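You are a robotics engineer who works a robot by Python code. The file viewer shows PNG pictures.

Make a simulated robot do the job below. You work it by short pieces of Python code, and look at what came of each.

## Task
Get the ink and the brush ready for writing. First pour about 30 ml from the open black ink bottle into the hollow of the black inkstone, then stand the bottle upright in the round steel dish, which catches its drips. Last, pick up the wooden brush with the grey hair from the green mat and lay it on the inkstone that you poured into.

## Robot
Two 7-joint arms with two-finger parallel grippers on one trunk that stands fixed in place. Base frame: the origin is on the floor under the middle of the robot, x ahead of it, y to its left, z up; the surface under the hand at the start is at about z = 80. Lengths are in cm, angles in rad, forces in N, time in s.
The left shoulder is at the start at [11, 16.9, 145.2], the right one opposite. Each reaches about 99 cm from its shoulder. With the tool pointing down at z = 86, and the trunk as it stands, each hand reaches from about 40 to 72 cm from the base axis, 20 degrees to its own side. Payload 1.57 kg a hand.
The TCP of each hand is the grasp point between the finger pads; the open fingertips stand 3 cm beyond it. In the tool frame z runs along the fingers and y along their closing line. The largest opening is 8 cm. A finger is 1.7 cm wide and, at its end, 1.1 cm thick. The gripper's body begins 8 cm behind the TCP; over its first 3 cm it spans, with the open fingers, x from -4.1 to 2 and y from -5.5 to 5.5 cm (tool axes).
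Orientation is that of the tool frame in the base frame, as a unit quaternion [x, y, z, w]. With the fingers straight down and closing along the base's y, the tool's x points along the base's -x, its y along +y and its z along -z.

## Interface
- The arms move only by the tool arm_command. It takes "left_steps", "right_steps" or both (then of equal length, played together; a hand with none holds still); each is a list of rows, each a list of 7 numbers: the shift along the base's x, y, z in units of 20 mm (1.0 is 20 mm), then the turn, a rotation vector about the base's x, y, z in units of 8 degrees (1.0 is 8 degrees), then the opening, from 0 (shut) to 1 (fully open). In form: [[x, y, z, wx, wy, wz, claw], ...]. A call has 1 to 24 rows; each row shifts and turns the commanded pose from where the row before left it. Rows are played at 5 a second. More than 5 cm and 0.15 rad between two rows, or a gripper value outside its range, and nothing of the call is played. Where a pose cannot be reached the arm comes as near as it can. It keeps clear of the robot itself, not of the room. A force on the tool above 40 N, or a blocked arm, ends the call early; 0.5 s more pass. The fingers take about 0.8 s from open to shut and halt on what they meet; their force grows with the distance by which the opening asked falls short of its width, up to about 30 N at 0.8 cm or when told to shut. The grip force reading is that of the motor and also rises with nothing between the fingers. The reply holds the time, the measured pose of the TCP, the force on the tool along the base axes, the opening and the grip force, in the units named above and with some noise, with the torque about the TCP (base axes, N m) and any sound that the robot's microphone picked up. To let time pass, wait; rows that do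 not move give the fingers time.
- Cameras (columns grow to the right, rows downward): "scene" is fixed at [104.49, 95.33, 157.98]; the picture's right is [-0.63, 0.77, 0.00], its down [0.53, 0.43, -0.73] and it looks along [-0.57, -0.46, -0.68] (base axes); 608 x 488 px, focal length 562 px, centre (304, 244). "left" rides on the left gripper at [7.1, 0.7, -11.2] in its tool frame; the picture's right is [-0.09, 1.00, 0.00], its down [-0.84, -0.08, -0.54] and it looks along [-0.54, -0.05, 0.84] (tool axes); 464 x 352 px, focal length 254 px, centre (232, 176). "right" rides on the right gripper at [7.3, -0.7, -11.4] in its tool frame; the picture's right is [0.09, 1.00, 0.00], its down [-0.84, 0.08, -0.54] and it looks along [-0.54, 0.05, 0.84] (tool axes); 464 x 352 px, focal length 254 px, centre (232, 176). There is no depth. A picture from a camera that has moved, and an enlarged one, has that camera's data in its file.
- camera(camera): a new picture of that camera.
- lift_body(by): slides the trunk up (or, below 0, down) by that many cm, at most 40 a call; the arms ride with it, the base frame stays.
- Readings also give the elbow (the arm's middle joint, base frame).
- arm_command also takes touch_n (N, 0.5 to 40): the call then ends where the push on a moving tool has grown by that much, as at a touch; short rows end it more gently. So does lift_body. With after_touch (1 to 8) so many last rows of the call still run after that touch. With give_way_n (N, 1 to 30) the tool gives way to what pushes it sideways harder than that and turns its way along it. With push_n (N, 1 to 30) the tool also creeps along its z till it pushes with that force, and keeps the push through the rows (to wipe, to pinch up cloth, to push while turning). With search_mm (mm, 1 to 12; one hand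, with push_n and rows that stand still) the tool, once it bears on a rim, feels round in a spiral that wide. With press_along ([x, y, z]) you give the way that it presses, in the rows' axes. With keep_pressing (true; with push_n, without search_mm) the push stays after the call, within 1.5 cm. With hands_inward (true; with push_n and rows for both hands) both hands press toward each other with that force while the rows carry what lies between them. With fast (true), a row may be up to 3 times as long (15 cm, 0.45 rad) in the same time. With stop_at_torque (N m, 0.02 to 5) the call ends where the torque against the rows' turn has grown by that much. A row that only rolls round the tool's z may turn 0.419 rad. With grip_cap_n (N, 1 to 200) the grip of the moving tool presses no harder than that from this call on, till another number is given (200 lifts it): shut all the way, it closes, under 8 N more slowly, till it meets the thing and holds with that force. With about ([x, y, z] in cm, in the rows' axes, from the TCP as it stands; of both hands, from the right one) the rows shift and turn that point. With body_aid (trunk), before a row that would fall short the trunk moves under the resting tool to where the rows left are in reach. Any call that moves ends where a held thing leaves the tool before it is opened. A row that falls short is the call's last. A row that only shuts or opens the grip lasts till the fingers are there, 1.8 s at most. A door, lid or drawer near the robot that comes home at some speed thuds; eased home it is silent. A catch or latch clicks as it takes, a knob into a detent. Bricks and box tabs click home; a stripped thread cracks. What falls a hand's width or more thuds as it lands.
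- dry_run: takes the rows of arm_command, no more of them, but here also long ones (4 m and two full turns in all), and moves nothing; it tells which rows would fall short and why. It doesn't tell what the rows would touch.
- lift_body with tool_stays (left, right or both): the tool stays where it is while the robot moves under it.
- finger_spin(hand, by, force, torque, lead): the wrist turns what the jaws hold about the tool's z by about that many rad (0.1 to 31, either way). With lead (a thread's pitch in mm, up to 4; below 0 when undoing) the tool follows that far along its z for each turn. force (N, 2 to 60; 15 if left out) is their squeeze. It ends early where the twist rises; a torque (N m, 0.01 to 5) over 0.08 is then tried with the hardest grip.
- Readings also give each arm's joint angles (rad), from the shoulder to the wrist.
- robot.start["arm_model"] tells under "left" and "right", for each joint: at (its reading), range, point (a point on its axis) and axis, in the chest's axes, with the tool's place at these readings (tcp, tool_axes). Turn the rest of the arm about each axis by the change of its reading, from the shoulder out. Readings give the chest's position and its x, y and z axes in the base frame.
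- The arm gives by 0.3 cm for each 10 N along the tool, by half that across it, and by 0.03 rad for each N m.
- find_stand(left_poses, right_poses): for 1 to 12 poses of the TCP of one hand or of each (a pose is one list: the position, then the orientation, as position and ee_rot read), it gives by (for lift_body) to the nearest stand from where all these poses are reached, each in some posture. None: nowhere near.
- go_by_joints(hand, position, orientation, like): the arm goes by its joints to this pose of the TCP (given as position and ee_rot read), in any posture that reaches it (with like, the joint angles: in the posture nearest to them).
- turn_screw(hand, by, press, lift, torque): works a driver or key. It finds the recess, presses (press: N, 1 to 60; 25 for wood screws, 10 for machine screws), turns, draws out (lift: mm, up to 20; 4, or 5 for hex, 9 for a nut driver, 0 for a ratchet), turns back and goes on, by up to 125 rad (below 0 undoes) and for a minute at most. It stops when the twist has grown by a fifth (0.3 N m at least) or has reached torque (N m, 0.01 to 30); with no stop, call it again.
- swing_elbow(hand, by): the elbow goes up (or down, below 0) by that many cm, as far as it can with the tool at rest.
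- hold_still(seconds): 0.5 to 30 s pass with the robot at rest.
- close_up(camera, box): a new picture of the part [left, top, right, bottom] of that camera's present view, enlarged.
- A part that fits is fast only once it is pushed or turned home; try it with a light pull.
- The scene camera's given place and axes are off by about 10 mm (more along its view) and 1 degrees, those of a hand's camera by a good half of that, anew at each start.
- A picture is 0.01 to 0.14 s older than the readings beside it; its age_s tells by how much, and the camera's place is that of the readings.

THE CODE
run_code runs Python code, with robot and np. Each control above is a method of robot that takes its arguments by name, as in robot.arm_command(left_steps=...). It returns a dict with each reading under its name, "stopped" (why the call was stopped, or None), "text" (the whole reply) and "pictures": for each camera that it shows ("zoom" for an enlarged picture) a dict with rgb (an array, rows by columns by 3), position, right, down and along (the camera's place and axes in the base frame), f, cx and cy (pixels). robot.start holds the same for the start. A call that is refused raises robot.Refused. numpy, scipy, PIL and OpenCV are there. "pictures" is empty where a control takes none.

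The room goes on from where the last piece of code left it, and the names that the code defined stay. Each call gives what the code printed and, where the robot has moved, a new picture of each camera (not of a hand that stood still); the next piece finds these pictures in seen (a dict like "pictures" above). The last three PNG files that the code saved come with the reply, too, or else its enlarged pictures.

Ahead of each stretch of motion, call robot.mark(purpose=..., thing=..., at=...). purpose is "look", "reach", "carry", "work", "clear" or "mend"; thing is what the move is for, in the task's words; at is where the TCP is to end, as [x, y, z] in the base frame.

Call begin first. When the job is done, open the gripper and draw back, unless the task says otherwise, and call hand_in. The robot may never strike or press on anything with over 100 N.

Request:
begin()

```text
The code runs in /workdir/runs/start0.
t: 0.0
left_position: [29.11, 71.41, 110.63]
left_ee_rot: [0.0, 1.0, -0.001, -0.001]
left_force: [-0.3, 0.1, -1.0]
left_ft_torque: [0.02, 0.02, 0.02]
left_opening: 8.02
left_gripper_force: 0.0
left_joint angles: [1.957, 0.585, -0.464, 0.047, 0.154, -0.621, -0.991]
left_elbow: [18.3, 54.66, 135.63]
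right_position: [62.35, 8.92, 114.27]
right_ee_rot: [0.0, 1.0, -0.001, 0.0]
right_force: [-0.3, -0.3, -0.5]
right_ft_torque: [0.02, 0.03, 0.03]
right_opening: 8.03
right_gripper_force: 0.0
right_joint angles: [0.213, 0.602, -0.44, 0.061, 0.195, -0.653, 0.724]
right_elbow: [47.39, -4.25, 137.92]
trunk travel left (down, up): [-76.5, 12.5]
chest position: [0.35, 0.19, 136.5]
chest axes: [[1.0, 0.0004, -0.0023], [-0.0004, 1.0, -0.0019], [0.0023, 0.0019, 1.0]]
at 0 s; pictures: scene, right, left
```

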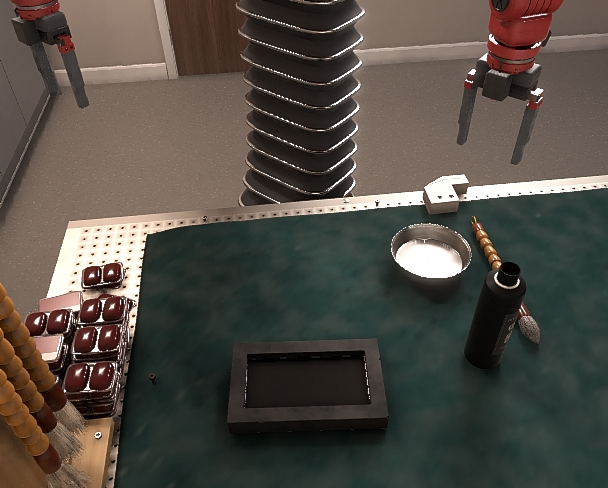

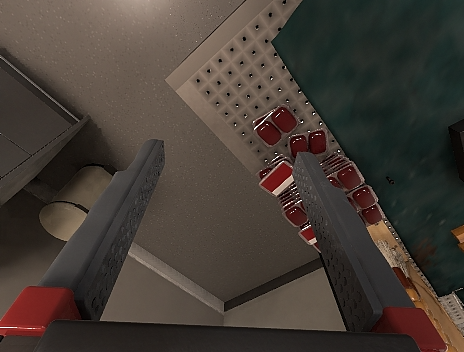

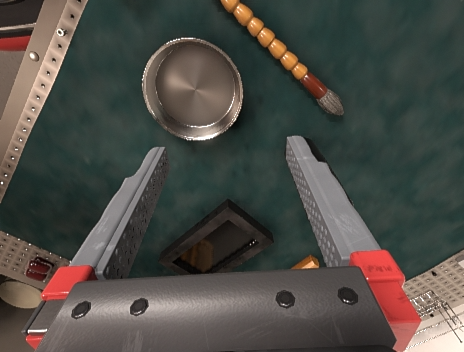

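```python
s=robot.start
print(s.keys())
for k,v in s['pictures'].items():
    print(k,{a:(b if a!='rgb' else b.shape) for a,b in v.items()})
print(s['arm_model'])
from PIL import Image
r=robot.close_up(camera='scene',box=[430,230,570,380]); Image.fromarray(r['pictures']['zoom']['rgb']).save('z1.png'); print({a:(b if a!='rgb' else b.shape) for a,b in r['pictures']['zoom'].items()}); Z1=r['pictures']['zoom']
r=robot.close_up(camera='scene',box=[210,310,410,460]); Image.fromarray(r['pictures']['zoom']['rgb']).save('z2.png'); Z2=r['pictures']['zoom']
r=robot.close_up(camera='scene',box=[380,160,540,300]); Image.fromarray(r['pictures']['zoom']['rgb']).save('z3.png'); Z3=r['pictures']['zoom']
```

```text
dict_keys(['stopped', 'text', 't', 'left_position', 'left_ee_rot', 'left_force', 'left_ft_torque', 'left_opening', 'left_gripper_force', 'left_joint angles', 'left_elbow', 'right_position', 'right_ee_rot', 'right_force', 'right_ft_torque', 'right_opening', 'right_gripper_force', 'right_joint angles', 'right_elbow', 'trunk travel left (down, up)', 'chest position', 'chest axes', 'pictures', 'arm_model'])
scene {'position': array([104.49,  95.33, 157.98]), 'right': array([-0.6326,  0.7745,  0.    ]), 'down': array([ 0.527 ,  0.4305, -0.7327]), 'along': array([-0.5675, -0.4635, -0.6805]), 'f': 562.4, 'cx': 304.0, 'cy': 244.0, 'age_s': 0.095, 'rgb': (488, 608, 3)}
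right {'position': array([ 55.33,   8.31, 125.7 ]), 'right': array([-9.190e-02,  9.958e-01, -2.000e-04]), 'down': array([0.8369, 0.0773, 0.5417]), 'along': array([ 0.5395,  0.0495, -0.8405]), 'f': 254.5, 'cx': 232.0, 'cy': 176.0, 'age_s': 0.074, 'rgb': (352, 464, 3)}
left {'position': array([ 22.08,  72.15, 121.89]), 'right': array([ 9.200e-02,  9.958e-01, -5.000e-04]), 'down': array([ 0.8376, -0.077 ,  0.5408]), 'along': array([ 0.5385, -0.0502, -0.8411]), 'f': 254.5, 'cx': 232.0, 'cy': 176.0, 'age_s': 0.089, 'rgb': (352, 464, 3)}
{'left': {'at': [1.95651, 0.58486, -0.46391, 0.04677, 0.15429, -0.62134, -0.99117], 'range': [[-2.46091, 2.46091], [-0.41888, 0.64577], [-0.62832, 0.62832], [-0.29671, 0.64577], [-2.86234, 2.86234], [-0.68068, 0.68068], [-3.00197, 3.00197]], 'point': [[10.66, 16.66, 8.61], [7.51, 24.55, -6.93], [5.85, 35.45, -4.92], [17.88, 54.61, -0.75], [20.89, 59.22, 0.94], [28.58, 70.97, -3.96], [28.6, 70.99, -9.96]], 'axis': [[-0.0023, -0.0019, 1.0], [2.7796, 1.1286, 0.0086], [0.133, -0.3425, 1.966], [3.4078, -2.0123, -0.5811], [-0.5227, -0.8005, -0.2932], [2.5111, -1.6415, 0.0051], [-0.0038, -0.0026, 1.0]], 'slides': [False, False, False, False, False, False, False], 'tcp': [28.66, 71.03, -25.46], 'tool_axes': [[-1.0, -0.0007, -0.0038], [-0.0007, 1.0, 0.0026], [0.0038, 0.0026, -1.0]]}, 'right': {'at': [0.21345, 0.60196, -0.43912, 0.06074, 0.19478, -0.65223, 0.72484], 'range': [[-2.46091, 2.46091], [-0.41888, 0.64577], [-0.62832, 0.62832], [-0.29671, 0.64577], [-2.86234, 2.86234], [-0.68068, 0.68068], [-3.00197, 3.00197]], 'point': [[10.66, -17.21, 8.55], [19.14, -19.01, -6.75], [30.07, -18.89, -4.16], [47.21, -4.59, 1.34], [51.19, -1.06, 3.53], [61.76, 8.31, -0.44], [61.78, 8.32, -6.44]], 'axis': [[0.0023, 0.0019, -1.0], [-0.6356, -2.9319, -0.007], [0.4601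, -0.0951, -1.944], [2.3827, -3.1319, 0.7171], [0.6918, 0.6135, 0.3809], [1.9902, -2.2448, 0.0012], [0.0037, 0.0028, -1.0]], 'slides': [False, False, False, False, False, False, False], 'tcp': [61.84, 8.37, -21.94], 'tool_axes': [[-1.0, -0.0005, -0.0037], [-0.0005, 1.0, 0.0028], [0.0037, 0.0028, -1.0]]}}
{'position': array([104.49,  95.33, 157.98]), 'right': array([-0.6326,  0.7745,  0.    ]), 'down': array([ 0.527 ,  0.4305, -0.7327]), 'along': array([-0.5675, -0.4635, -0.6805]), 'f': 1829.7, 'cx': -333.7, 'cy': 45.5, 'age_s': 0.095, 'rgb': (488, 608, 3)}
at 0 s; pictures: z1.png, z2.png, z3.png
```

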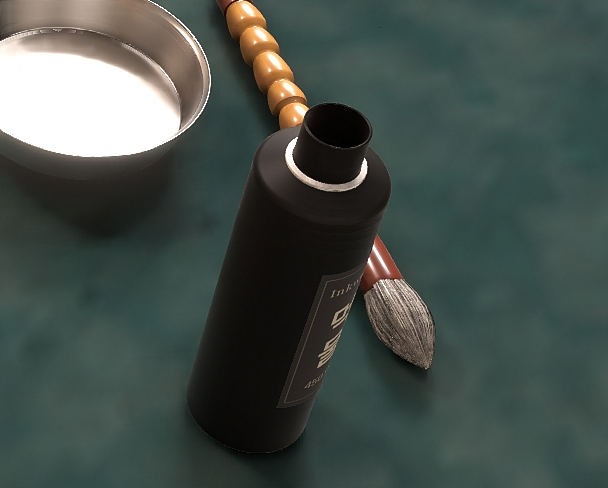

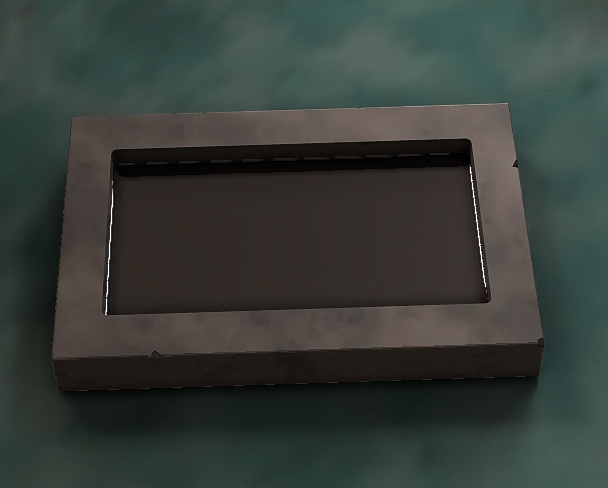

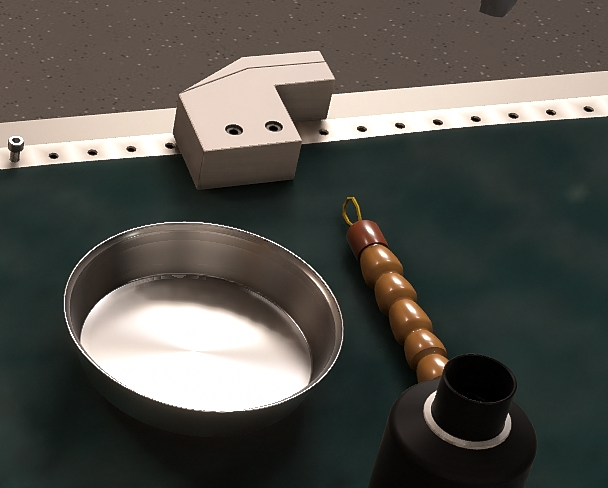

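```python
P0=s['pictures']
def ray(p,u,v):
    d=p['along']+p['right']*(u-p['cx'])/p['f']+p['down']*(v-p['cy'])/p['f']
    return np.array(p['position'],float),d/np.linalg.norm(d)
def onz(p,u,v,z):
    o,d=ray(p,u,v); return o+d*(z-o[2])/d[2]
def proj(p,X):
    d=np.array(X,float)-p['position']; w=d@p['along']
    return np.array([p['cx']+p['f']*(d@p['right'])/w,p['cy']+p['f']*(d@p['down'])/w])
def tri(*obs):
    A=np.zeros((3,3));b=np.zeros(3)
    R=[ray(*o) for o in obs]
    for o,d in R:
        M=np.eye(3)-np.outer(d,d);A+=M;b+=M@o
    X=np.linalg.solve(A,b)
    return X,[np.linalg.norm(np.cross(X-o,d)) for o,d in R]
def zoom(cam,box,name):
    r=robot.close_up(camera=cam,box=box); p=r['pictures']['zoom']; Image.fromarray(p['rgb']).save(name); return p
np.set_printoptions(precision=2,suppress=True)
L1=zoom('left',[130,20,270,150],'l1.png')
L2=zoom('left',[210,0,370,130],'l2.png')
L3=zoom('left',[140,170,340,300],'l3.png')
```

```text
at 0 s; pictures: l1.png, l2.png, l3.png
```

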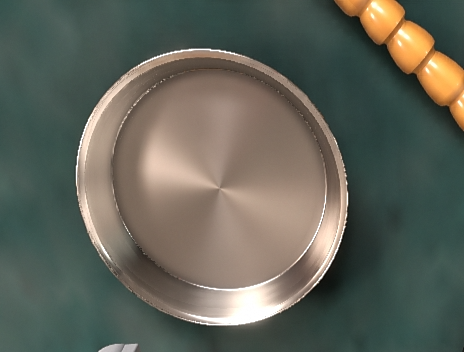

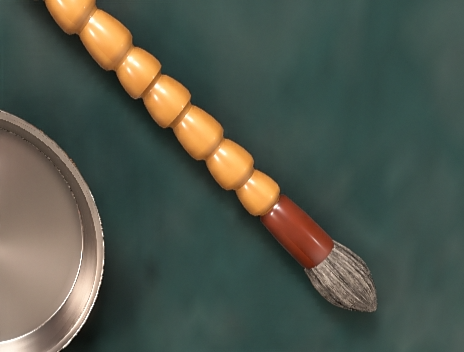

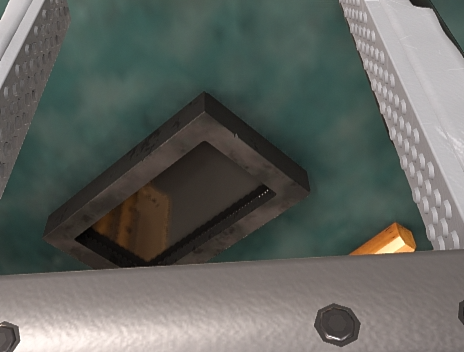

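```python
S=P0['scene'];L=P0['left']
print('dish centre',tri((Z3,195,350),(L1,220,188)))
print('brush tip',tri((Z1,428,369),(L2,375,310)))
print('ferrule end',tri((Z1,383,283),(L2,320,255)))
print('stone top corner far right',tri((Z2,509,103),(L3,204,110)))
print('stone top corner near right',tri((Z2,543,340),(L3,310,191)))
print('stone top corner far left',tri((Z2,71,117),(L3,44,236)))
print('hollow top corner far right',tri((Z2,471,139),(L3,207,140)))
print('hollow top corner near right',tri((Z2,491,303),(L3,277,194)))
print('hollow top corner far left',tri((Z2,112,150),(L3,74,238)))
for z in (79,80,81):
  print(z,'stone bottom',onz(Z2,58,391,z),onz(Z2,539,376,z),onz(L3,205,92,z),onz(L3,308,174,z),onz(L3,49,217,z))
  print('bottle base',onz(Z1,246,412,z),onz(Z1,188,400,z),onz(Z1,304,430,z))
```

```text
dish centre (array([31.09, 65.83, 83.58]), [np.float64(0.09316283581289782), np.float64(0.09316283581292768)])
brush tip (array([36.85, 88.76, 83.3 ]), [np.float64(0.6519096658375323), np.float64(0.6519096658375534)])
ferrule end (array([33.28, 84.94, 83.78]), [np.float64(0.46499230092983623), np.float64(0.46499230092987476)])
stone top corner far right (array([52.98, 68.61, 84.23]), [np.float64(0.11214306963243661), np.float64(0.11214306963245428)])
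stone top corner near right (array([63.56, 77.46, 83.93]), [np.float64(0.2971588998147456), np.float64(0.2971588998147458)])
stone top corner far left (array([68.19, 50.94, 83.49]), [np.float64(0.17685176362149635), np.float64(0.17685176362151758)])
hollow top corner far right (array([56.25, 68.47, 84.29]), [np.float64(0.04226609040109669), np.float64(0.042266090401121184)])
hollow top corner near right (array([63.53, 74.43, 84.05]), [np.float64(0.30019190337082596), np.float64(0.3001919033708112)])
hollow top corner far left (array([68.42, 54.07, 83.69]), [np.float64(0.031529312496328614), np.float64(0.03152931249633313)])
79 stone bottom [78.44 59.4  79.  ] [62.6  77.52 79.  ] [55.21 68.29 79.  ] [66.58 77.63 79.  ] [70.49 49.97 79.  ]
bottle base [41.25 82.74 79.  ] [42.48 80.04 79.  ] [40.39 85.57 79.  ]
80 stone bottom [78.77 59.86 80.  ] [63.13 77.74 80.  ] [54.44 68.38 80.  ] [65.54 77.51 80.  ] [69.36 50.49 80.  ]
bottle base [42.05 82.9  80.  ] [43.26 80.23 80.  ] [41.2 85.7 80. ]
81 stone bottom [79.1  60.31 81.  ] [63.66 77.97 81.  ] [53.66 68.47 81.  ] [64.51 77.38 81.  ] [68.23 51.   81.  ]
bottle base [42.85 83.06 81.  ] [44.05 80.42 81.  ] [42.02 85.82 81.  ]
at 0 s; pictures: none, as the robot has not moved
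```

```python
F1=zoom('scene',[440,70,560,170],'f1.png')
F2=zoom('scene',[10,20,130,120],'f2.png')
F3=zoom('left',[120,100,360,280],'f3.png')
for h,F in (('left',F1),('right',F2)):
    p=np.array(s[h+'_position'])
    for sy in (-1,1):
        print(h,sy,proj(F,p+[0,sy*4.0,-3]),proj(F,p+[0,sy*5.1,-3]), [proj(F,p+[dx,sy*y,-3]) for dx in (-.85,.85) for y in (4,5.1)])
p=np.array(s['left_position'])
for sy in (-1,1):
    print([proj(F3,p+[dx,sy*y,-3]) for dx in (-.85,.85) for y in (4,5.1)])
```

```text
left -1 [142.38 396.07] [112.07 384.26] [array([154.46, 384.89]), array([124.23, 373.21]), array([130.18, 407.36]), array([ 99.77, 395.42])]
left 1 [373.65 486.15] [407.01 499.15] [array([384.95, 474.  ]), array([418.2 , 486.85]), array([362.22, 498.44]), array([395.7 , 511.58])]
right -1 [226.56 336.58] [209.06 327.27] [array([247.6 , 327.77]), array([230.08, 318.55]), array([205.31, 345.48]), array([187.84, 336.08])]
right 1 [359.51 407.37] [378.61 417.54] [array([380.7 , 397.85]), array([399.82, 407.92]), array([338.1 , 416.99]), array([357.19, 427.27])]
[array([85.43, 80.26]), array([51.37, 83.17]), array([ 97.38, 126.6 ]), array([ 65.17, 129.2 ])]
[array([340.58,  58.44]), array([376.72,  55.35]), array([338.3 , 107.19]), array([372.37, 104.44])]
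at 0 s; pictures: f1.png, f2.png, f3.png
```

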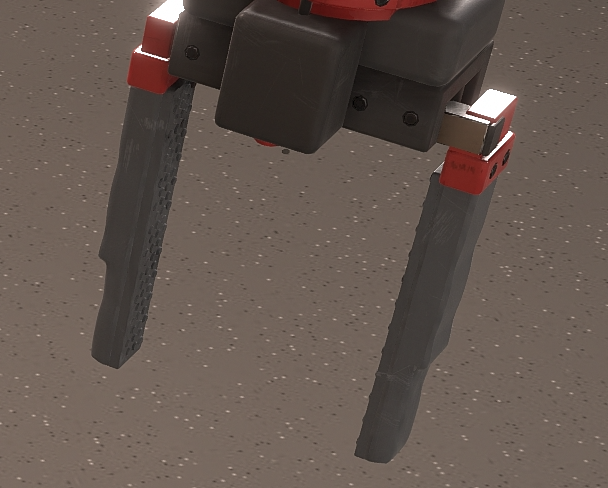

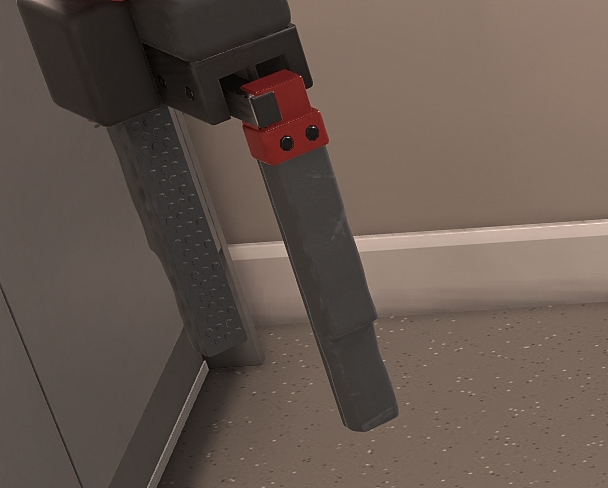

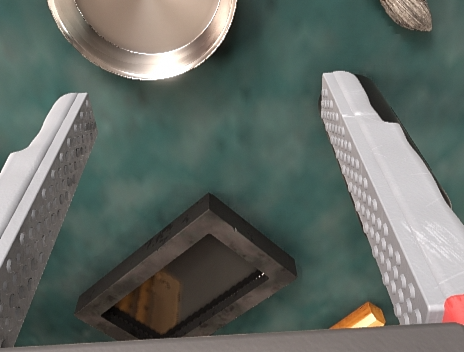

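```python
A1=zoom('scene',[50,190,230,330],'a1.png')
A2=zoom('right',[150,0,330,140],'a2.png')
A3=zoom('right',[120,100,420,300],'a3.png')
```

```text
at 0 s; pictures: a1.png, a2.png, a3.png
```

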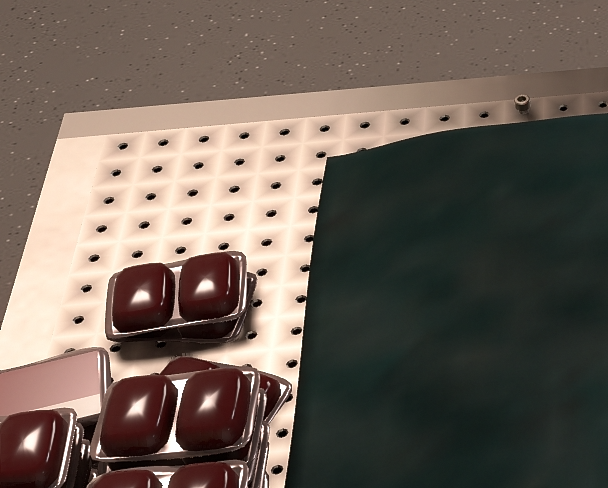

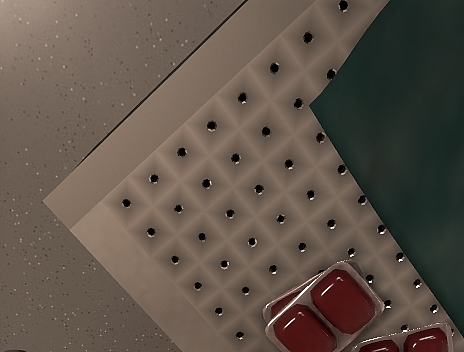

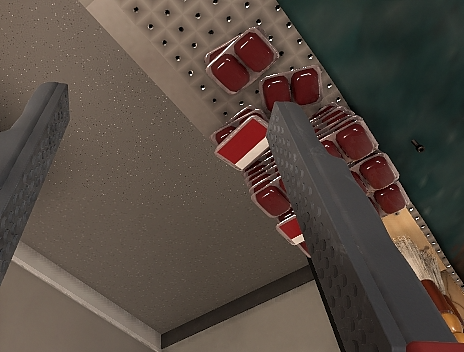

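```python
B1=zoom('scene',[320,160,440,250],'b1.png')
B2=zoom('left',[0,0,120,100],'b2.png')
B3=zoom('scene',[0,260,260,488],'b3.png')
```

```text
at 0 s; pictures: b1.png, b2.png, b3.png
```

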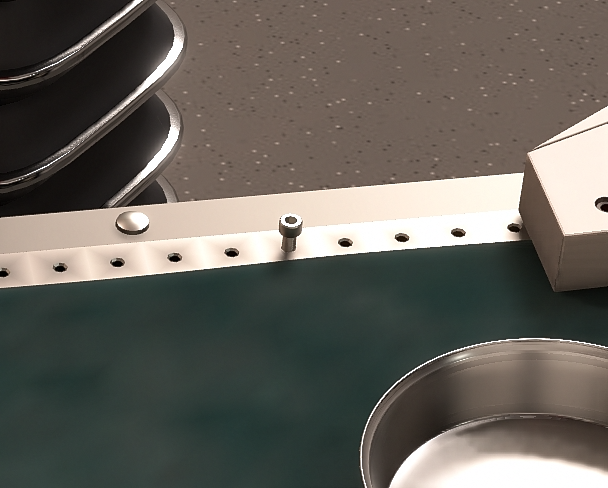

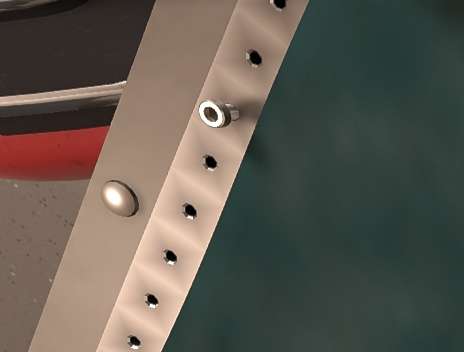

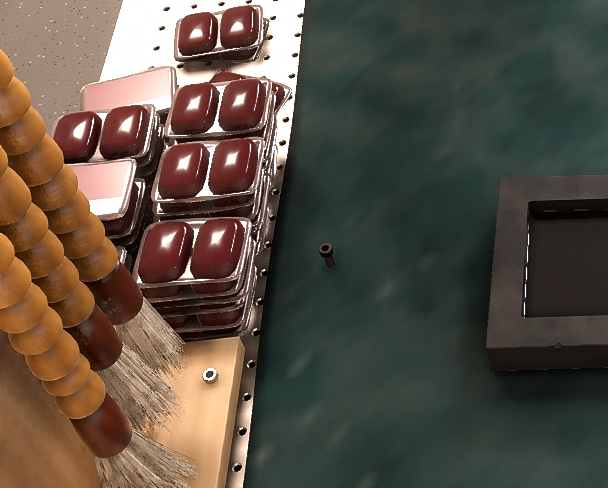

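```python
from scipy.optimize import least_squares
from scipy.spatial.transform import Rotation as Rot
def corr(p,c):
    # c: shift (cm) and rotvec (deg) in camera axes
    M=np.stack([p['right'],p['down'],p['along']],1)
    U,_,Vt=np.linalg.svd(M);M=U@Vt
    M2=M@Rot.from_rotvec(np.radians(c[3:6])).as_matrix()
    q=dict(p);q['position']=p['position']+M@c[:3];q['right'],q['down'],q['along']=M2.T
    return q
grid=[] # cam,pic,i,j,u,v
for i,uv in zip([0,1,2,3,4,5,6,7,8,9,11,12],[(123,146),(163,142),(204,139),(244,135),(284,132),(324,128),(364,125),(404,121),(444,118),(484,114),(563,108),(602,104)]): grid.append((0,A1,i,0,*uv))
for j,uv in enumerate([(116,173),(109,200),(101,229),(94,258),(86,288),(78,319)]): grid.append((0,A1,0,j+1,*uv))
for j,uv in [(4,(309,238)),(5,(305,268)),(6,(301,299)),(7,(296,330)),(8,(292,363)),(10,(282,432)),(11,(277,469))]: grid.append((0,A1,5,j,*uv))
for i,uv in enumerate([(126,203),(154,178),(182,152),(212,125),(242,97),(274,68),(308,37),(343,5)]): grid.append((2,A2,i,0,*uv))
for i,uv in enumerate([(151,232),(178,208),(206,183),(235,158),(266,131),(298,103),(331,74)]): grid.append((2,A2,i,1,*uv))
for i,uv in enumerate([(175,260),(201,237),(230,213),(259,189),(289,164),(320,137)]): grid.append((2,A2,i,2,*uv))
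for i,uv in enumerate([(197,286),(224,264),(252,242),(280,218),(310,194),(341,169)]): grid.append((2,A2,i,3,*uv))
grid+= [(2,A2,0,4,219,311),(2,A2,0,5,240,336)]
a=onz(A1,123,146,81);b=onz(A1,602,104,81);c=onz(B1,288.5,247,81)
print(np.linalg.norm(b-a)/12,np.linalg.norm(c-a)/(np.linalg.norm(b-a)/12))
g2=[(0,B1,d,0,*uv) for d,uv in zip([-4,-3,-2,-1,1,2,3,4],[(60,267),(117,262),(175,257),(232,252),(345,242),(402,237),(458,232),(514,227)])]
g2+=[(1,B2,d,0,*uv) for d,uv in zip([1,-1,-2,-3,-4,-5],[(254,58),(209,162),(189,211),(170,257),(152,300),(134,342)])]
pts={'tip':[(0,Z1,428,369),(1,L2,375,310)],
 'sFR':[(0,Z2,509,103),(1,L3,204,110)],'sNR':[(0,Z2,543,342),(1,L3,310,191)],'sFL':[(0,Z2,71,117),(1,L3,44,236)],
 'hFR':[(0,Z2,472,138),(1,L3,207,139)],'hNR':[(0,Z2,492,303),(1,L3,278,194)],'hFL':[(0,Z2,112,149),(1,L3,73,238)],
 'sNL':[(0,Z2,51,358)],'hNL':[(0,Z2,102,316)],
 'screw':[(0,B1,291,219),(1,B2,211,114)],'dome':[(0,B1,132,221),(1,B2,119,198)],'mscrew':[(0,B3,326,248),(2,A3,421,149)],'tcorner':[(0,A1,64,113),(2,A2,43,201)]}
pl=np.array(s['left_position']);pr=np.array(s['right_position'])
names=list(pts)
def resid(x,k,ret=False):
    C=x[:18].reshape(3,6);g=x[18:23];hw=x[23];zt=x[24];X=x[25:].reshape(-1,3)
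    r=[]
    r+=list(C[0]/[1,1,1.5,1,1,1])+list(C[1]/[.6,.6,.9,.6,.6,.6])+list(C[2]/[.6,.6,.9,.6,.6,.6])
    e1=np.array([np.cos(g[3]),np.sin(g[3]),0]);e2=np.array([np.sin(g[3]),-np.cos(g[3]),0])
    cache={}
    def pc(ci,p):
        if id(p) not in cache: cache[id(p)]=corr(p,C[ci])
        return cache[id(p)]
    for ci,p,i,j,u,v in grid: r+=list((proj(pc(ci,p),g[:3]+g[4]*(i*e1+j*e2))-[u,v])/1.0)
    for ci,p,i,j,u,v in g2: r+=list((proj(pc(ci,p),g[:3]+g[4]*((i+k)*e1+j*e2))-[u,v])/1.0)
    for n,Xn in zip(names,X):
        for ci,p,u,v in pts[n]: r+=list((proj(pc(ci,p),Xn)-[u,v])/1.5)
        if n[0] in 'sh' and n!='screw': r.append((Xn[2]-zt)/0.02)
    fing=[(0,F1,pl+[-hw,-4,-3],140,347),(0,F1,pl+[hw,-4,-3],118,368),(0,F1,pl+[hw,4,-3],354,456),
          (0,F2,pr+[-hw,-4,-3],246,343),(0,F2,pr+[hw,-4,-3],207,357),(0,F2,pr+[hw,4,-3],346,426),
          (1,F3,pl+[-hw,-4,-3],87,93),(1,F3,pl+[hw,-4,-3],96,130),(1,F3,pl+[-hw,4,-3],323,73),(1,F3,pl+[hw,4,-3],321,112),
          (2,A3,pr+[-hw,-4,-3],68,84),(2,A3,pr+[-hw,4,-3],274,102)]
    for ci,p,Xf,u,v in fing: r+=list((proj(pc(ci,p),Xf)-[u,v])/3)
    r.append((hw-.75)/.1)
    return np.array(r)
x0=np.r_[np.zeros(18),a,np.arctan2(*(b-a)[[1,0]]),2.5,.75,84,np.concatenate([onz(*pts[n][0][1:],83) for n in names])]
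sol={}
for k in range(24,29):
    o=least_squares(resid,x0,args=(k,));sol[k]=o;print(k,o.cost)
k=min(sol,key=lambda k:sol[k].cost);o=sol[k]
print(o.x[:18].reshape(3,6),o.x[18:25]);print(dict(zip(names,o.x[25:].reshape(-1,3))))
print(o.fun[-25:]);print(np.sqrt(np.diag(np.linalg.inv(o.jac.T@o.jac)))[:31])
```

```text
2.42772679135598 25.24598894267594
24 1024.1596345662335
25 19.59714409615517
26 770.731176056644
27 2944.404731021449
28 6277.2771228009005
[[-0.06  0.7  -0.85 -0.05 -0.11  1.35]
 [ 0.33 -0.05 -1.54  0.3  -0.06 -0.08]
 [ 0.   -0.7   0.07 -0.1   0.27 -0.05]] [65.22  3.55 79.97  2.35  2.5   0.75 83.13]
{'tip': array([37.13, 89.8 , 81.36]), 'sFR': array([53.76, 68.73, 83.13]), 'sNR': array([64.79, 77.86, 83.13]), 'sFL': array([68.99, 50.55, 83.13]), 'hFR': array([56.98, 68.51, 83.13]), 'hNR': array([64.58, 74.76, 83.13]), 'hFL': array([69.21, 53.69, 83.13]), 'sNL': array([80.01, 59.67, 83.13]), 'hNL': array([76.85, 60.08, 83.13]), 'screw': array([21.17, 47.78, 81.52]), 'dome': array([23.9 , 41.44, 80.1 ]), 'mscrew': array([81.09, 44.06, 82.09]), 'tcorner': array([65.6 , -2.04, 80.05])}
[ 0.6   0.38  1.    0.04 -0.41 -1.32 -0.21 -0.2   0.67  0.54 -1.15 -0.12
  0.73 -0.02  0.87 -0.04 -0.99  0.25 -0.62  0.14  0.51 -0.28 -0.6  -0.54
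 -0.02]
[0.25 0.18 0.13 0.11 0.12 0.07 0.08 0.1  0.12 0.27 0.14 0.15 0.14 0.13
 0.11 0.27 0.31 0.18 0.1  0.19 0.16 0.   0.01 0.04 0.18 0.15 0.1  0.15
 0.16 0.1  0.18]
at 0 s; pictures: none, as the robot has not moved
```

```python
CC=o.x[:18].reshape(3,6).copy(); PT=dict(zip(names,o.x[25:].reshape(-1,3)))
cs=lambda p:corr(p,CC[0]); cl=lambda p:corr(p,CC[1]); cr=lambda p:corr(p,CC[2])
def zoomg(cam,box,name,g=0.6,sc=1):
    r=robot.close_up(camera=cam,box=box); p=r['pictures']['zoom']
    im=Image.fromarray((255*(p['rgb']/255.)**g).astype(np.uint8))
    if sc!=1: im=im.resize((im.width*sc,im.height*sc),Image.LANCZOS)
    im.save(name); return p
N1=zoomg('scene',[460,250,560,330],'n1.png')
N2=zoomg('scene',[440,300,540,380],'n2.png')
N3=zoomg('scene',[380,210,490,298],'n3.png')
print('stone bottom',onz(cs(Z2),58,391,80.3),onz(cs(Z2),539,376,80.3),onz(cl(L3),205,92,80.3))
print('dish centre',tri((cs(Z3),195,350),(cl(L1),220,188)))
print('ferrule end',tri((cs(Z1),383,283),(cl(L2),320,255)))
```

```text
stone bottom [80.12 59.82 80.3 ] [64.98 78.02 80.3 ] [53.98 68.69 80.3 ]
dish centre (array([30.8 , 65.74, 81.43]), [np.float64(0.005364573194546648), np.float64(0.005364573194537282)])
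ferrule end (array([33.34, 85.86, 81.68]), [np.float64(0.05299636239251872), np.float64(0.052996362392516594)])
at 0 s; pictures: n1.png, n2.png, n3.png
```

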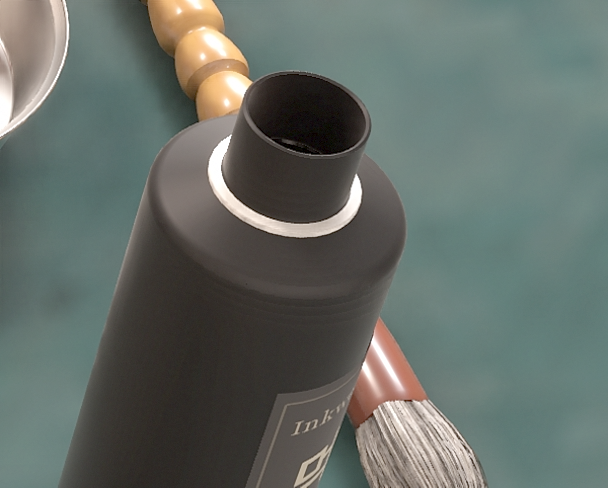

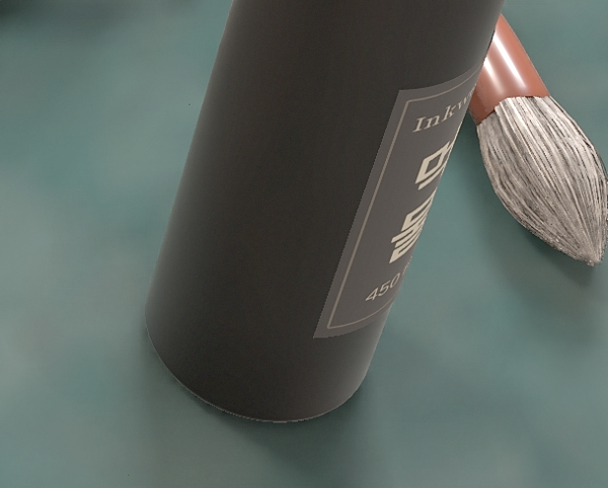

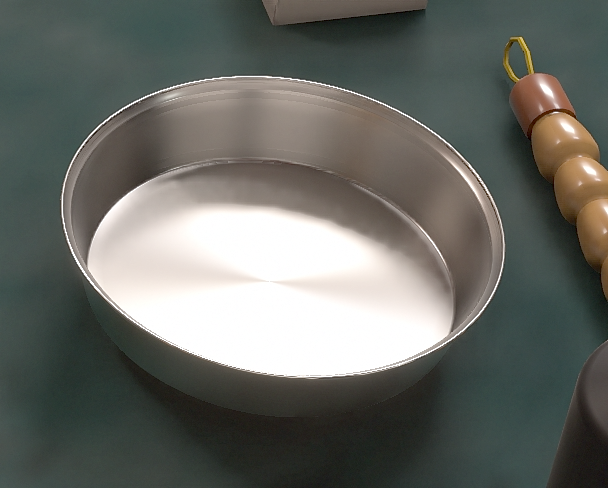

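```python
ZM=80.35
def circ_res(p,uvs,c,z,r): return [np.linalg.norm(onz(p,u,v,z)[:2]-c)-r for u,v in uvs]
def sil_res(p,uvs,c,r):
    out=[]
    for u,v in uvs:
        o_,d=ray(p,u,v);d=d[:2]/np.linalg.norm(d[:2]);w=c-o_[:2]
        out.append(abs(w[0]*d[1]-w[1]*d[0])-r)
    return out
def f(x):
    c=x[:2]
    return np.r_[circ_res(cs(N2),[(150,338),(175,379),(222,410),(280,423),(330,412),(358,388)],c,ZM+.1,x[2]-.03),
      sil_res(cs(N2),[(232,0),(190,150),(147,305),(366,372),(385,320),(502,5)],c,x[2]),
      sil_res(cs(N1),[(60,485),(145,190),(402,262),(378,322)],c,x[2]),
      circ_res(cs(N1),[(244,103),(260,79),(295,70),(340,83),(371,122),(355,150),(320,157),(275,145)],c,x[3],x[4]),
      circ_res(cs(N1),[(208,168),(228,210),(300,237),(345,223),(362,193),(220,141)],c,x[5],x[6])]
ob=least_squares(f,[43,83,3,100,1.5,97,1.8]);print(ob.x,ob.fun)
def f(x):
    c=x[:2]
    return np.r_[circ_res(cs(N3),[(61,205),(100,124),(170,87),(250,75),(380,104),(470,170),(505,248),(470,325),(400,366),(310,379),(200,358),(100,293)],c,x[2],x[3]),
     circ_res(cl(L1),[(77,175),(200,48),(348,200),(230,325),(117,82),(300,92),(120,285),(320,277)],c,x[2],x[3]),
     circ_res(cs(N3),[(88,262),(140,184),(250,159),(380,198),(454,300)],c,x[4],x[5]),
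     circ_res(cl(L1),[(112,175),(210,69),(326,190),(230,289)],c,x[4],x[5])]
od=least_squares(f,[31,66,84,7,81,6]);print(od.x,od.fun)
print(tri((cs(N3),270,281),(cl(L1),220,188)))
for n,p,uv in [('cap end',cs(N3),(535,88)),('cap joint',cs(N3),(551,120)),('loop',cs(N3),(515,39)),('ferrule start',cl(L2),(273,207)),('ferrule end',cl(L2),(320,255)),('b',cl(L2),(105,39)),('b',cl(L2),(139,72)),('b',cl(L2),(167,100)),('b',cl(L2),(198,132)),('b',cl(L2),(230,164)),('b',cl(L2),(258,192))]:
    print(n,onz(p,*uv,81.55))
print(np.linalg.norm(onz(cl(L2),181,148,81.5)-onz(cl(L2),216,116,81.5)))
print(proj(cl(F3),[*ob.x[:2],ob.x[3]]),proj(cl(F3),[*ob.x[:2],80.3]))
```

```text
[ 44.09  83.32   2.98 100.77   1.42  98.47   1.77] [-0.01  0.01 -0.01  0.    0.    0.01  0.03 -0.   -0.05 -0.02 -0.02 -0.02
 -0.02 -0.    0.06  0.03  0.   -0.02  0.01 -0.    0.01  0.01 -0.01  0.01
 -0.01  0.03  0.01 -0.06 -0.01  0.03]
[30.84 65.71 84.33  7.47 81.37  6.29] [-0.05 -0.01  0.02  0.08 -0.04 -0.08  0.06  0.03  0.05  0.06  0.   -0.07
 -0.05  0.04  0.02 -0.02 -0.04 -0.07  0.19 -0.1  -0.06  0.02  0.02 -0.04
  0.05 -0.    0.02  0.   -0.02]
(array([30.81, 65.75, 81.38]), [np.float64(0.017062156360543562), np.float64(0.01706215636052211)])
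cap end [16.06 68.59 81.55]
cap joint [17.35 69.85 81.55]
loop [13.93 66.75 81.55]
ferrule start [30.38 83.01 81.55]
ferrule end [33.36 85.95 81.55]
b [21.39 73.99 81.55]
b [23.   75.65 81.55]
b [24.42 77.08 81.55]
b [26.11 78.72 81.55]
b [27.87 80.49 81.55]
b [29.48 82.11 81.55]
2.34738793106689
[423.7 251.7] [349.3  101.53]
at 0 s; pictures: none, as the robot has not moved
```

```python
import time
t0=time.time()
for i in range(4):
    r=robot.camera(camera='left');print(r['text'])
print(time.time()-t0, r.keys())
print([m for m in dir(robot) if not m.startswith('_')])
```

```text
taken
taken
taken
taken
2.1000702381134033 dict_keys(['stopped', 'text', 'taken', 'pictures'])
['Refused', 'start']
at 0 s; pictures: none, as the robot has not moved
```

```python
AM=s['arm_model']['left']
q0=np.array(AM['at']);RNG=np.array(AM['range']);PTS=np.array(AM['point']);AX=np.array(AM['axis'])
CH=np.array(s['chest position']);CA=np.array(s['chest axes']).T
def fk(q,dz=0,all=False):
    R=np.eye(3);t=np.zeros(3);js=[]
    for i in range(7):
        js.append(R@PTS[i]+t)
        Ri=Rot.from_rotvec(AX[i]*(q[i]-q0[i])).as_matrix()
        t=t+R@(PTS[i]-Ri@PTS[i]);R=R@Ri
    p=CA@(R@np.array(AM['tcp'])+t)+CH+[0,0,dz];Rt=CA@R@np.array(AM['tool_axes']).T
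    if all: return p,Rt,np.array(js)@CA.T+CH+[0,0,dz]
    return p,Rt
def ik(p,R,qi,dz=0,w=0.02):
    def f(q):
        a,b=fk(q,dz);return np.r_[a-p,30*Rot.from_matrix(b@R.T).as_rotvec(),w*(q-qi)*np.linalg.norm(AX,axis=1)]
    o=least_squares(f,np.clip(qi,RNG[:,0]+1e-3,RNG[:,1]-1e-3),bounds=(RNG[:,0],RNG[:,1]))
    return o.x,np.linalg.norm(o.fun[:6])
def toolR(az,pitch,camtop=False):
    a,p=np.radians([az,pitch])
    z=np.array([np.cos(a)*np.cos(p),np.sin(a)*np.cos(p),-np.sin(p)]);y=np.array([-np.sin(a),np.cos(a),0])
    if camtop:y=-y
    return np.stack([np.cross(y,z),y,z],1)
print(fk(q0,0,True))
BOT=np.array([44.09,83.32]);DISH=np.array([30.83,65.73])
rs=np.random.RandomState(0)
for camtop in (False,True):
  for dz in (0,-15,-25):
    for pitch in (15,30):
      for az in (45,65):
        q,e=ik(np.r_[BOT,90.5],toolR(az,pitch,camtop),q0,dz)
        q2,e2=ik(np.r_[DISH,91.5],toolR(az,pitch,camtop),q,dz)
        print(camtop,dz,pitch,az,q,round(e,2),q2,round(e2,2))
```

```text
(array([ 28.92,  71.18, 110.84]), array([[-1., -0.,  0.],
       [-0.,  1.,  0.],
       [-0.,  0., -1.]]), array([[ 11.02,  16.87, 145.05],
       [  7.83,  24.73, 129.51],
       [  6.17,  35.63, 131.5 ],
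       [ 18.21,  54.81, 135.61],
       [ 21.22,  59.42, 137.28],
       [ 28.89,  71.16, 132.34],
       [ 28.9 ,  71.17, 126.34]]))
False 0 15 45 [ 1.36  0.31  0.01 -0.09  2.39 -0.28 -2.75] 3.7 [ 0.58  0.26  0.53 -0.3   2.42 -0.6  -2.68] 0.0
False 0 15 65 [ 1.25  0.29 -0.06  0.13 -0.   -0.03 -0.08] 2.12 [ 0.8   0.35  0.26 -0.21 -0.21  0.37  0.31] 0.0
False 0 30 45 [ 1.42  0.32 -0.04  0.12  0.77 -0.22 -1.01] 2.78 [ 1.48  0.08  0.13  0.5   0.82 -0.43 -0.46] 0.0
False 0 30 65 [ 1.23  0.33 -0.06  0.13 -0.09 -0.15  0.02] 1.1 [ 0.87  0.41  0.24 -0.26 -0.33  0.29  0.25] 0.0
False -15 15 45 [ 1.88  0.3  -0.36  0.18  0.49 -0.23 -0.95] 0.0 [ 1.85  0.07 -0.25  0.59  0.63 -0.6  -0.74] 0.0
False -15 15 65 [ 1.76  0.41 -0.35 -0.02  0.76  0.04 -0.95] 0.0 [ 2.06  0.5  -0.63 -0.3   0.4   0.33 -0.2 ] 1.47
False -15 30 45 [ 1.88  0.37 -0.42  0.14  0.1  -0.29 -0.5 ] 0.0 [ 2.46  0.46 -0.63 -0.15  1.3  -0.1  -1.69] 7.94
False -15 30 65 [ 1.65  0.3  -0.43  0.27 -0.49 -0.35 -0.08] 0.0 [ 1.54  0.13 -0.55  0.65 -0.59 -0.61 -1.04] 0.0
False -25 15 45 [ 2.07  0.36 -0.55  0.17  0.13 -0.26 -0.57] 0.0 [ 1.84  0.1  -0.63  0.62 -0.1  -0.68 -1.2 ] 2.84
False -25 15 65 [ 1.7   0.29 -0.52  0.33 -0.51 -0.33 -0.25] 0.0 [ 1.61  0.15 -0.63  0.65 -0.44 -0.58 -1.11] 3.15
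False -25 30 45 [ 1.97  0.44 -0.51  0.15  0.05 -0.35 -0.29] 0.0 [ 2.46  0.65 -0.63 -0.22  1.92 -0.26 -1.95] 10.17
False -25 30 65 [ 1.75  0.36 -0.53  0.27 -0.57 -0.42 -0.01] 0.0 [ 1.48  0.31 -0.63  0.65 -1.16 -0.68 -1.1 ] 1.24
True 0 15 45 [ 1.35  0.31 -0.15  0.04 -1.14  0.08 -2.28] 4.09 [ 0.87  0.33  0.27 -0.18 -0.64  0.4  -2.7 ] 0.0
True 0 15 65 [ 1.21  0.29 -0.06  0.13 -0.21 -0.04 -3.  ] 2.19 [ 0.55  0.31  0.37 -0.17 -0.19  0.33 -2.65] 0.0
True 0 30 45 [ 1.35  0.33 -0.17  0.   -1.71  0.04 -1.74] 3.19 [ 0.56  0.33  0.42 -0.16 -0.85  0.31 -2.38] 0.0
True 0 30 65 [ 1.27  0.33 -0.1   0.11 -0.23 -0.14 -3.  ] 1.17 [ 0.89  0.41  0.23 -0.26 -0.32  0.29 -2.9 ] 0.0
True -15 15 45 [ 1.79  0.4  -0.45 -0.02 -1.1   0.02 -2.35] 0.0 [ 2.11  0.54 -0.63 -0.3  -0.14  0.3  -3.  ] 1.63
True -15 15 65 [ 1.79  0.29 -0.55  0.11 -1.37 -0.14 -2.35] 0.0 [ 0.92  0.05  0.37  0.39 -2.86  0.14  0.48] 0.04
True -15 30 45 [ 1.62  0.47 -0.37 -0.11 -1.46  0.01 -1.82] 0.0 [ 2.02  0.6  -0.63 -0.3  -0.16  0.21 -2.82] 2.3
True -15 30 65 [ 1.75  0.44 -0.52 -0.01 -1.02 -0.18 -2.19] 0.0 [ 1.95  0.63 -0.63 -0.3   0.38  0.16 -3.  ] 2.93
True -25 15 45 [ 1.92  0.51 -0.57 -0.06 -1.04 -0.01 -2.15] 0.0 [ 2.04  0.65 -0.63 -0.3  -0.17  0.29 -2.7 ] 5.42
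True -25 15 65 [ 1.9   0.51 -0.63 -0.2  -2.35 -0.24 -0.56] 0.0 [ 2.13  0.4  -0.63 -0.3  -2.86 -0.43 -0.4 ] 18.18
True -25 30 45 [ 1.67  0.57 -0.43 -0.15 -1.5   0.03 -1.56] 0.0 [ 2.01  0.65 -0.63 -0.3  -0.31  0.23 -2.58] 7.7
True -25 30 65 [ 1.85  0.55 -0.57  0.01 -0.52 -0.24 -2.45] 0.0 [ 1.94  0.65 -0.63 -0.3   0.39  0.19 -2.98] 9.06
at 0 s; pictures: none, as the robot has not moved
```

```python
from scipy.interpolate import CubicSpline, PchipInterpolator
STC=np.mean([PT[n] for n in ('sFR','sNR','sFL','sNL')],0); U=PT['sFL']-PT['sFR'];U[2]=0;U/=np.linalg.norm(U)
print(STC,U,np.degrees(np.arctan2(U[1],U[0])))
def hv(az): return np.array([np.cos(np.radians(az)),np.sin(np.radians(az)),0])
def mkrows(p,R,poses):
    rows=[]
    for p2,R2,g in poses:
        rows.append([float(v) for v in np.r_[(p2-p)/2,np.degrees(Rot.from_matrix(R2@R.T).as_rotvec())/8,g]]);p,R=p2,R2
    return rows
def pose(r): return np.array(r['left_position'],float),Rot.from_quat(r['left_ee_rot']).as_matrix()
AZ,PI,GH=48,30,9.8
RG=toolR(AZ,PI);PG=np.r_[BOT,ZM+GH]
HB=20.42
def pourpose(th,lip,taz=-35,az=40):
    Rt=Rot.from_rotvec(hv(taz+90)*np.radians(th)).as_matrix()
    return lip-Rt@(np.array([0,0,HB-GH])+1.42*hv(taz)),Rt@toolR(az,PI)
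LIP=STC-4*U
def lipz(z): return np.r_[LIP[:2],z]
key=[(PG-8.5*hv(AZ)+[0,0,2.5],RG),(PG,RG),(PG+[0,0,4],RG),pourpose(30,lipz(101)),pourpose(60,lipz(94)),pourpose(80,lipz(89)),pourpose(100,lipz(87)),pourpose(60,lipz(94)),(np.r_[48,74,97],toolR(45,PI)),(np.r_[DISH,97],toolR(55,PI)),(np.r_[DISH,91.2],toolR(55,PI)),(np.r_[DISH,95]-8*hv(55),toolR(55,40)),(np.array([18,70,97]),toolR(50,70)),(np.array([24.8,77.3,83.7]),toolR(45,90)),(np.array([45,80,93]),toolR(0,90)),(np.r_[STC[:2],86.5],toolR(-50,90))]
print(robot.find_stand(left_poses=[list(map(float,np.r_[p,Rot.from_matrix(R).as_quat()])) for p,R in [key[i] for i in (1,2,3,4,5,6,10,11,13,14,15)]])['text'])
p0,R0=pose(s)
for dz in (-10,-13,-16):
    print(dz,robot.dry_run(left_steps=mkrows(p0+[0,0,dz],R0,[(p,R,1) for p,R in key]))['text'])
    q=q0;pp,RR=p0+[0,0,dz],R0
    for p,R in key:
        for t in np.linspace(0,1,7)[1:]:
            q,e=ik(pp+(p-pp)*t,Rot.from_rotvec(Rot.from_matrix(R@RR.T).as_rotvec()*t).as_matrix()@RR,q,dz,w=.5)
        pp,RR=p,R
        if dz==-13: print(p,q,round(e,2),fk(q,dz,True)[2][3])
print('block',onz(cs(Z3),197,189,80),onz(cs(Z3),294,179,80))
```

```text
[66.89 64.2  83.13] [ 0.64 -0.77  0.  ] -50.04726388310204
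by: None
-10 left hand would fall short: row 12, 14, 15, 16 (row 12: joint 4 at its end (1 is at the shoulder); short by 4.0 cm and 0.087 rad; no clear posture reaches the last pose from here; with body_aid the robot looks for a place from which the rows are in reach)
-13 left hand would fall short: row 12, 14, 15, 16 (row 12: joint 4 at its end (1 is at the shoulder); short by 6.0 cm and 0.122 rad; no clear posture reaches the last pose from here; it does with the tool turned by [0.332, -0.401, 0.0] rad about the base axes; with body_aid the robot looks for a place from which the rows are in reach)
[38.4  77.   92.65] [ 2.19  0.49 -0.6  -0.07  0.33 -0.08 -0.48] 0.01 [ 14.53  53.31 116.25]
[44.09 83.32 90.15] [ 1.78  0.43 -0.35  0.04  0.29 -0.17 -0.54] 0.01 [ 20.28  56.02 109.99]
[44.09 83.32 94.15] [ 1.82  0.47 -0.38  0.01  0.29 -0.17 -0.45] 0.0 [ 20.19  56.19 114.1 ]
[58.97 71.02 92.51] [ 0.48  0.51  0.25 -0.06 -0.11 -0.11 -0.47] 0.02 [ 42.24  42.67 117.29]
[56.21 72.95 89.92] [ 0.33  0.39  0.25  0.08 -0.63 -0.22 -0.26] 0.01 [ 43.96  37.16 106.02]
[55.55 73.41 88.55] [ 0.6   0.33  0.    0.12 -1.23 -0.29 -0.14] 0.03 [43.6  36.31 99.58]
[55.96 73.13 90.24] [ 0.82  0.35 -0.17 -0.03 -1.92 -0.37  0.31] 0.21 [ 44.16  37.53 102.02]
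[56.21 72.95 89.92] [ 1.37  0.37 -0.51 -0.01 -1.62 -0.32  0.41] 0.0 [ 38.44  41.76 107.51]
[48 74 97] [ 1.86  0.58 -0.63 -0.11 -0.38 -0.06  0.61] 0.09 [ 27.03  48.66 121.27]
[30.83 65.73 97.  ] [ 1.94  0.65 -0.63 -0.3   0.06  0.17  0.37] 4.27 [ 24.78  48.75 124.47]
[30.83 65.73 91.2 ] [ 2.02  0.57 -0.63 -0.3   0.17  0.2   0.09] 1.43 [ 21.83  50.87 120.85]
[26.24 59.18 95.  ] [ 1.98  0.61 -0.63 -0.3   0.03  0.12  0.31] 10.05 [ 23.23  49.91 122.85]
[18 70 97] [ 2.17  0.65 -0.61 -0.3  -1.94  0.14  1.99] 4.2 [ 16.63  51.54 124.8 ]
[24.8 77.3 83.7] [ 1.41  0.51 -0.02 -0.27 -2.86  0.13  2.3 ] 4.63 [ 21.04  58.17 117.09]
[45 80 93] [ 1.26  0.54 -0.1  -0.2  -2.86  0.22  1.86] 9.89 [ 30.2   54.66 119.73]
[66.89 64.2  86.5 ] [ 0.7   0.47  0.04 -0.14 -2.86  0.22  1.29] 11.05 [ 43.7   43.47 112.96]
-16 left hand would fall short: row 10, 12, 13, 14, 15, 16 (row 10: joint 4 at its end (1 is at the shoulder); short by 0.9 cm and 0.0 rad; no clear posture reaches the last pose from here; it does with the tool turned by [0.332, -0.401, 0.0] rad about the base axes; with body_aid the robot looks for a place from which the rows are in reach)
block [16.89 58.31 80.  ] [12.45 62.59 80.  ]
at 0 s; pictures: scene
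```

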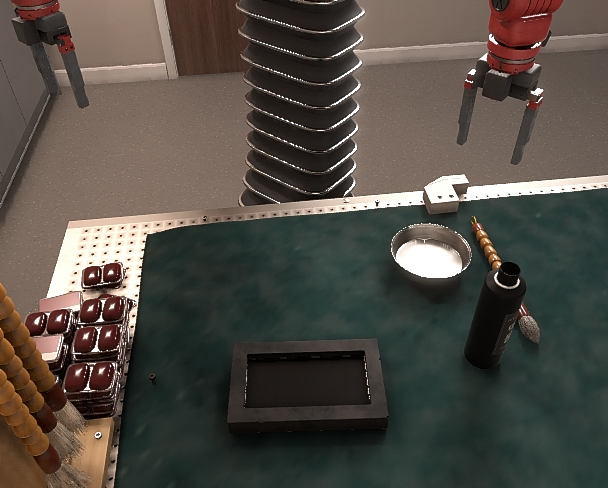

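```python
def reach(poses):
    return robot.find_stand(left_poses=[list(map(float,np.r_[p,Rot.from_matrix(R).as_quat()])) for p,R in poses])['text']
def lean(az,deg): return Rot.from_rotvec(-hv(az+90)*np.radians(deg)).as_matrix()
for i,kp in enumerate(key): print(i,reach([kp]))
for d in (10,15,20,25,30):
    print(d,reach([(np.array([24.8,77.3,83.7]),toolR(45,90-d))]),reach([(np.array([24.8,77.3,83.7]),lean(135,d)@toolR(45,90))]),reach([(np.r_[STC[:2],86.5],lean(40,d)@toolR(-50,90))]),reach([(np.r_[STC[:2],86.5],toolR(40,90-d))]))
for q4 in np.linspace(*RNG[3],9):
    q=q0.copy();q[3]=q4;J=fk(q,0,True)[2];print(round(q4,2),np.linalg.norm(J[5]-J[1]))
```

```text
0 by: -10.0
1 by: -20.0
2 by: -20.0
3 by: -20.0
4 by: -20.0
5 by: -30.0
6 by: -30.0
7 by: -20.0
8 by: -10.0
9 by: 0.0
10 by: 0.0
11 by: 0.0
12 by: 0.0
13 by: -20.0
14 by: None
15 by: None
10 by: -20.0 by: -30.0 by: None by: None
15 by: -20.0 by: -30.0 by: None by: None
20 by: -20.0 by: -20.0 by: None by: None
25 by: -20.0 by: -20.0 by: None by: None
30 by: -20.0 by: -20.0 by: -30.0 by: -30.0
-0.3 35.626178210274674
-0.18 42.99386686376247
-0.06 48.320101328283926
0.06 51.208223192334685
0.17 51.460288854372614
0.29 49.05943724528669
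0.41 44.16889485501628
0.53 37.14484474946373
0.65 28.59857039336132
at 0 s; pictures: scene
```

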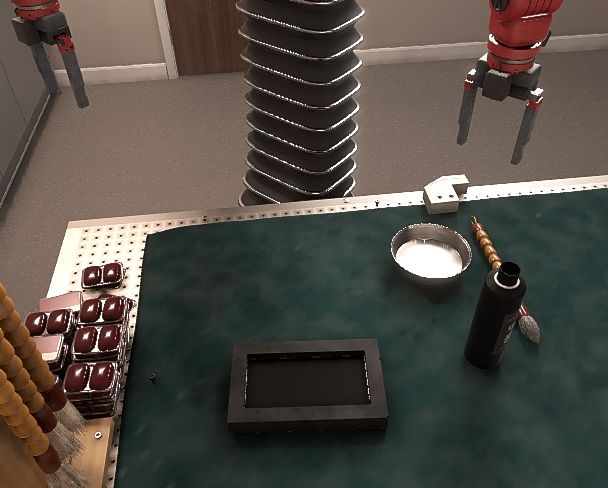

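```python
for dz in (-17,-20):
  for daz in (25,35,45):
    key=[(PG-8.5*hv(AZ)+[0,0,2.5],RG),(PG,RG),(PG+[0,0,4],RG),pourpose(30,lipz(101)),pourpose(60,lipz(94)),pourpose(80,lipz(89)),pourpose(100,lipz(87)),pourpose(60,lipz(94)),(np.r_[48,74,97],toolR(40,PI)),(np.r_[DISH,96],toolR(daz,PI)),(np.r_[DISH,91.2],toolR(daz,PI)),(np.r_[DISH,94]-7*hv(daz),toolR(daz,40)),(np.array([19,71,92]),toolR(42,50)),(np.array([24.8,77.3,83.3]),toolR(45,50)),(np.array([36,84,90]),toolR(35,50)),(np.array([55,77,90]),toolR(25,50)),(np.r_[STC[:2],86.2]-1.5*hv(25),toolR(25,50))]
    print(dz,daz,robot.dry_run(left_steps=mkrows(p0+[0,0,dz],R0,[(p,R,1) for p,R in key]))['text'])
```

```text
-17 25 every row is in reach
-17 35 every row is in reach
-17 45 every row is in reach
-20 25 left hand would fall short: row 10, 11, 12, 13 (row 10: joint 3, 6 at its end (1 is at the shoulder); short by 5.1 cm and 0.07 rad; another posture of the arm reaches the last pose; with body_aid the robot looks for a place from which the rows are in reach)
-20 35 left hand would fall short: row 10, 12, 13 (row 10: joint 3, 6 at its end (1 is at the shoulder); short by 3.0 cm and 0.017 rad; another posture of the arm reaches the last pose; with body_aid the robot looks for a place from which the rows are in reach)
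-20 45 left hand would fall short: row 10, 12 (row 10: joint 4, 6 at its end (1 is at the shoulder); short by 0.7 cm and 0.0 rad; another posture of the arm reaches the last pose; with body_aid the robot looks for a place from which the rows are in reach)
at 0 s; pictures: scene
```

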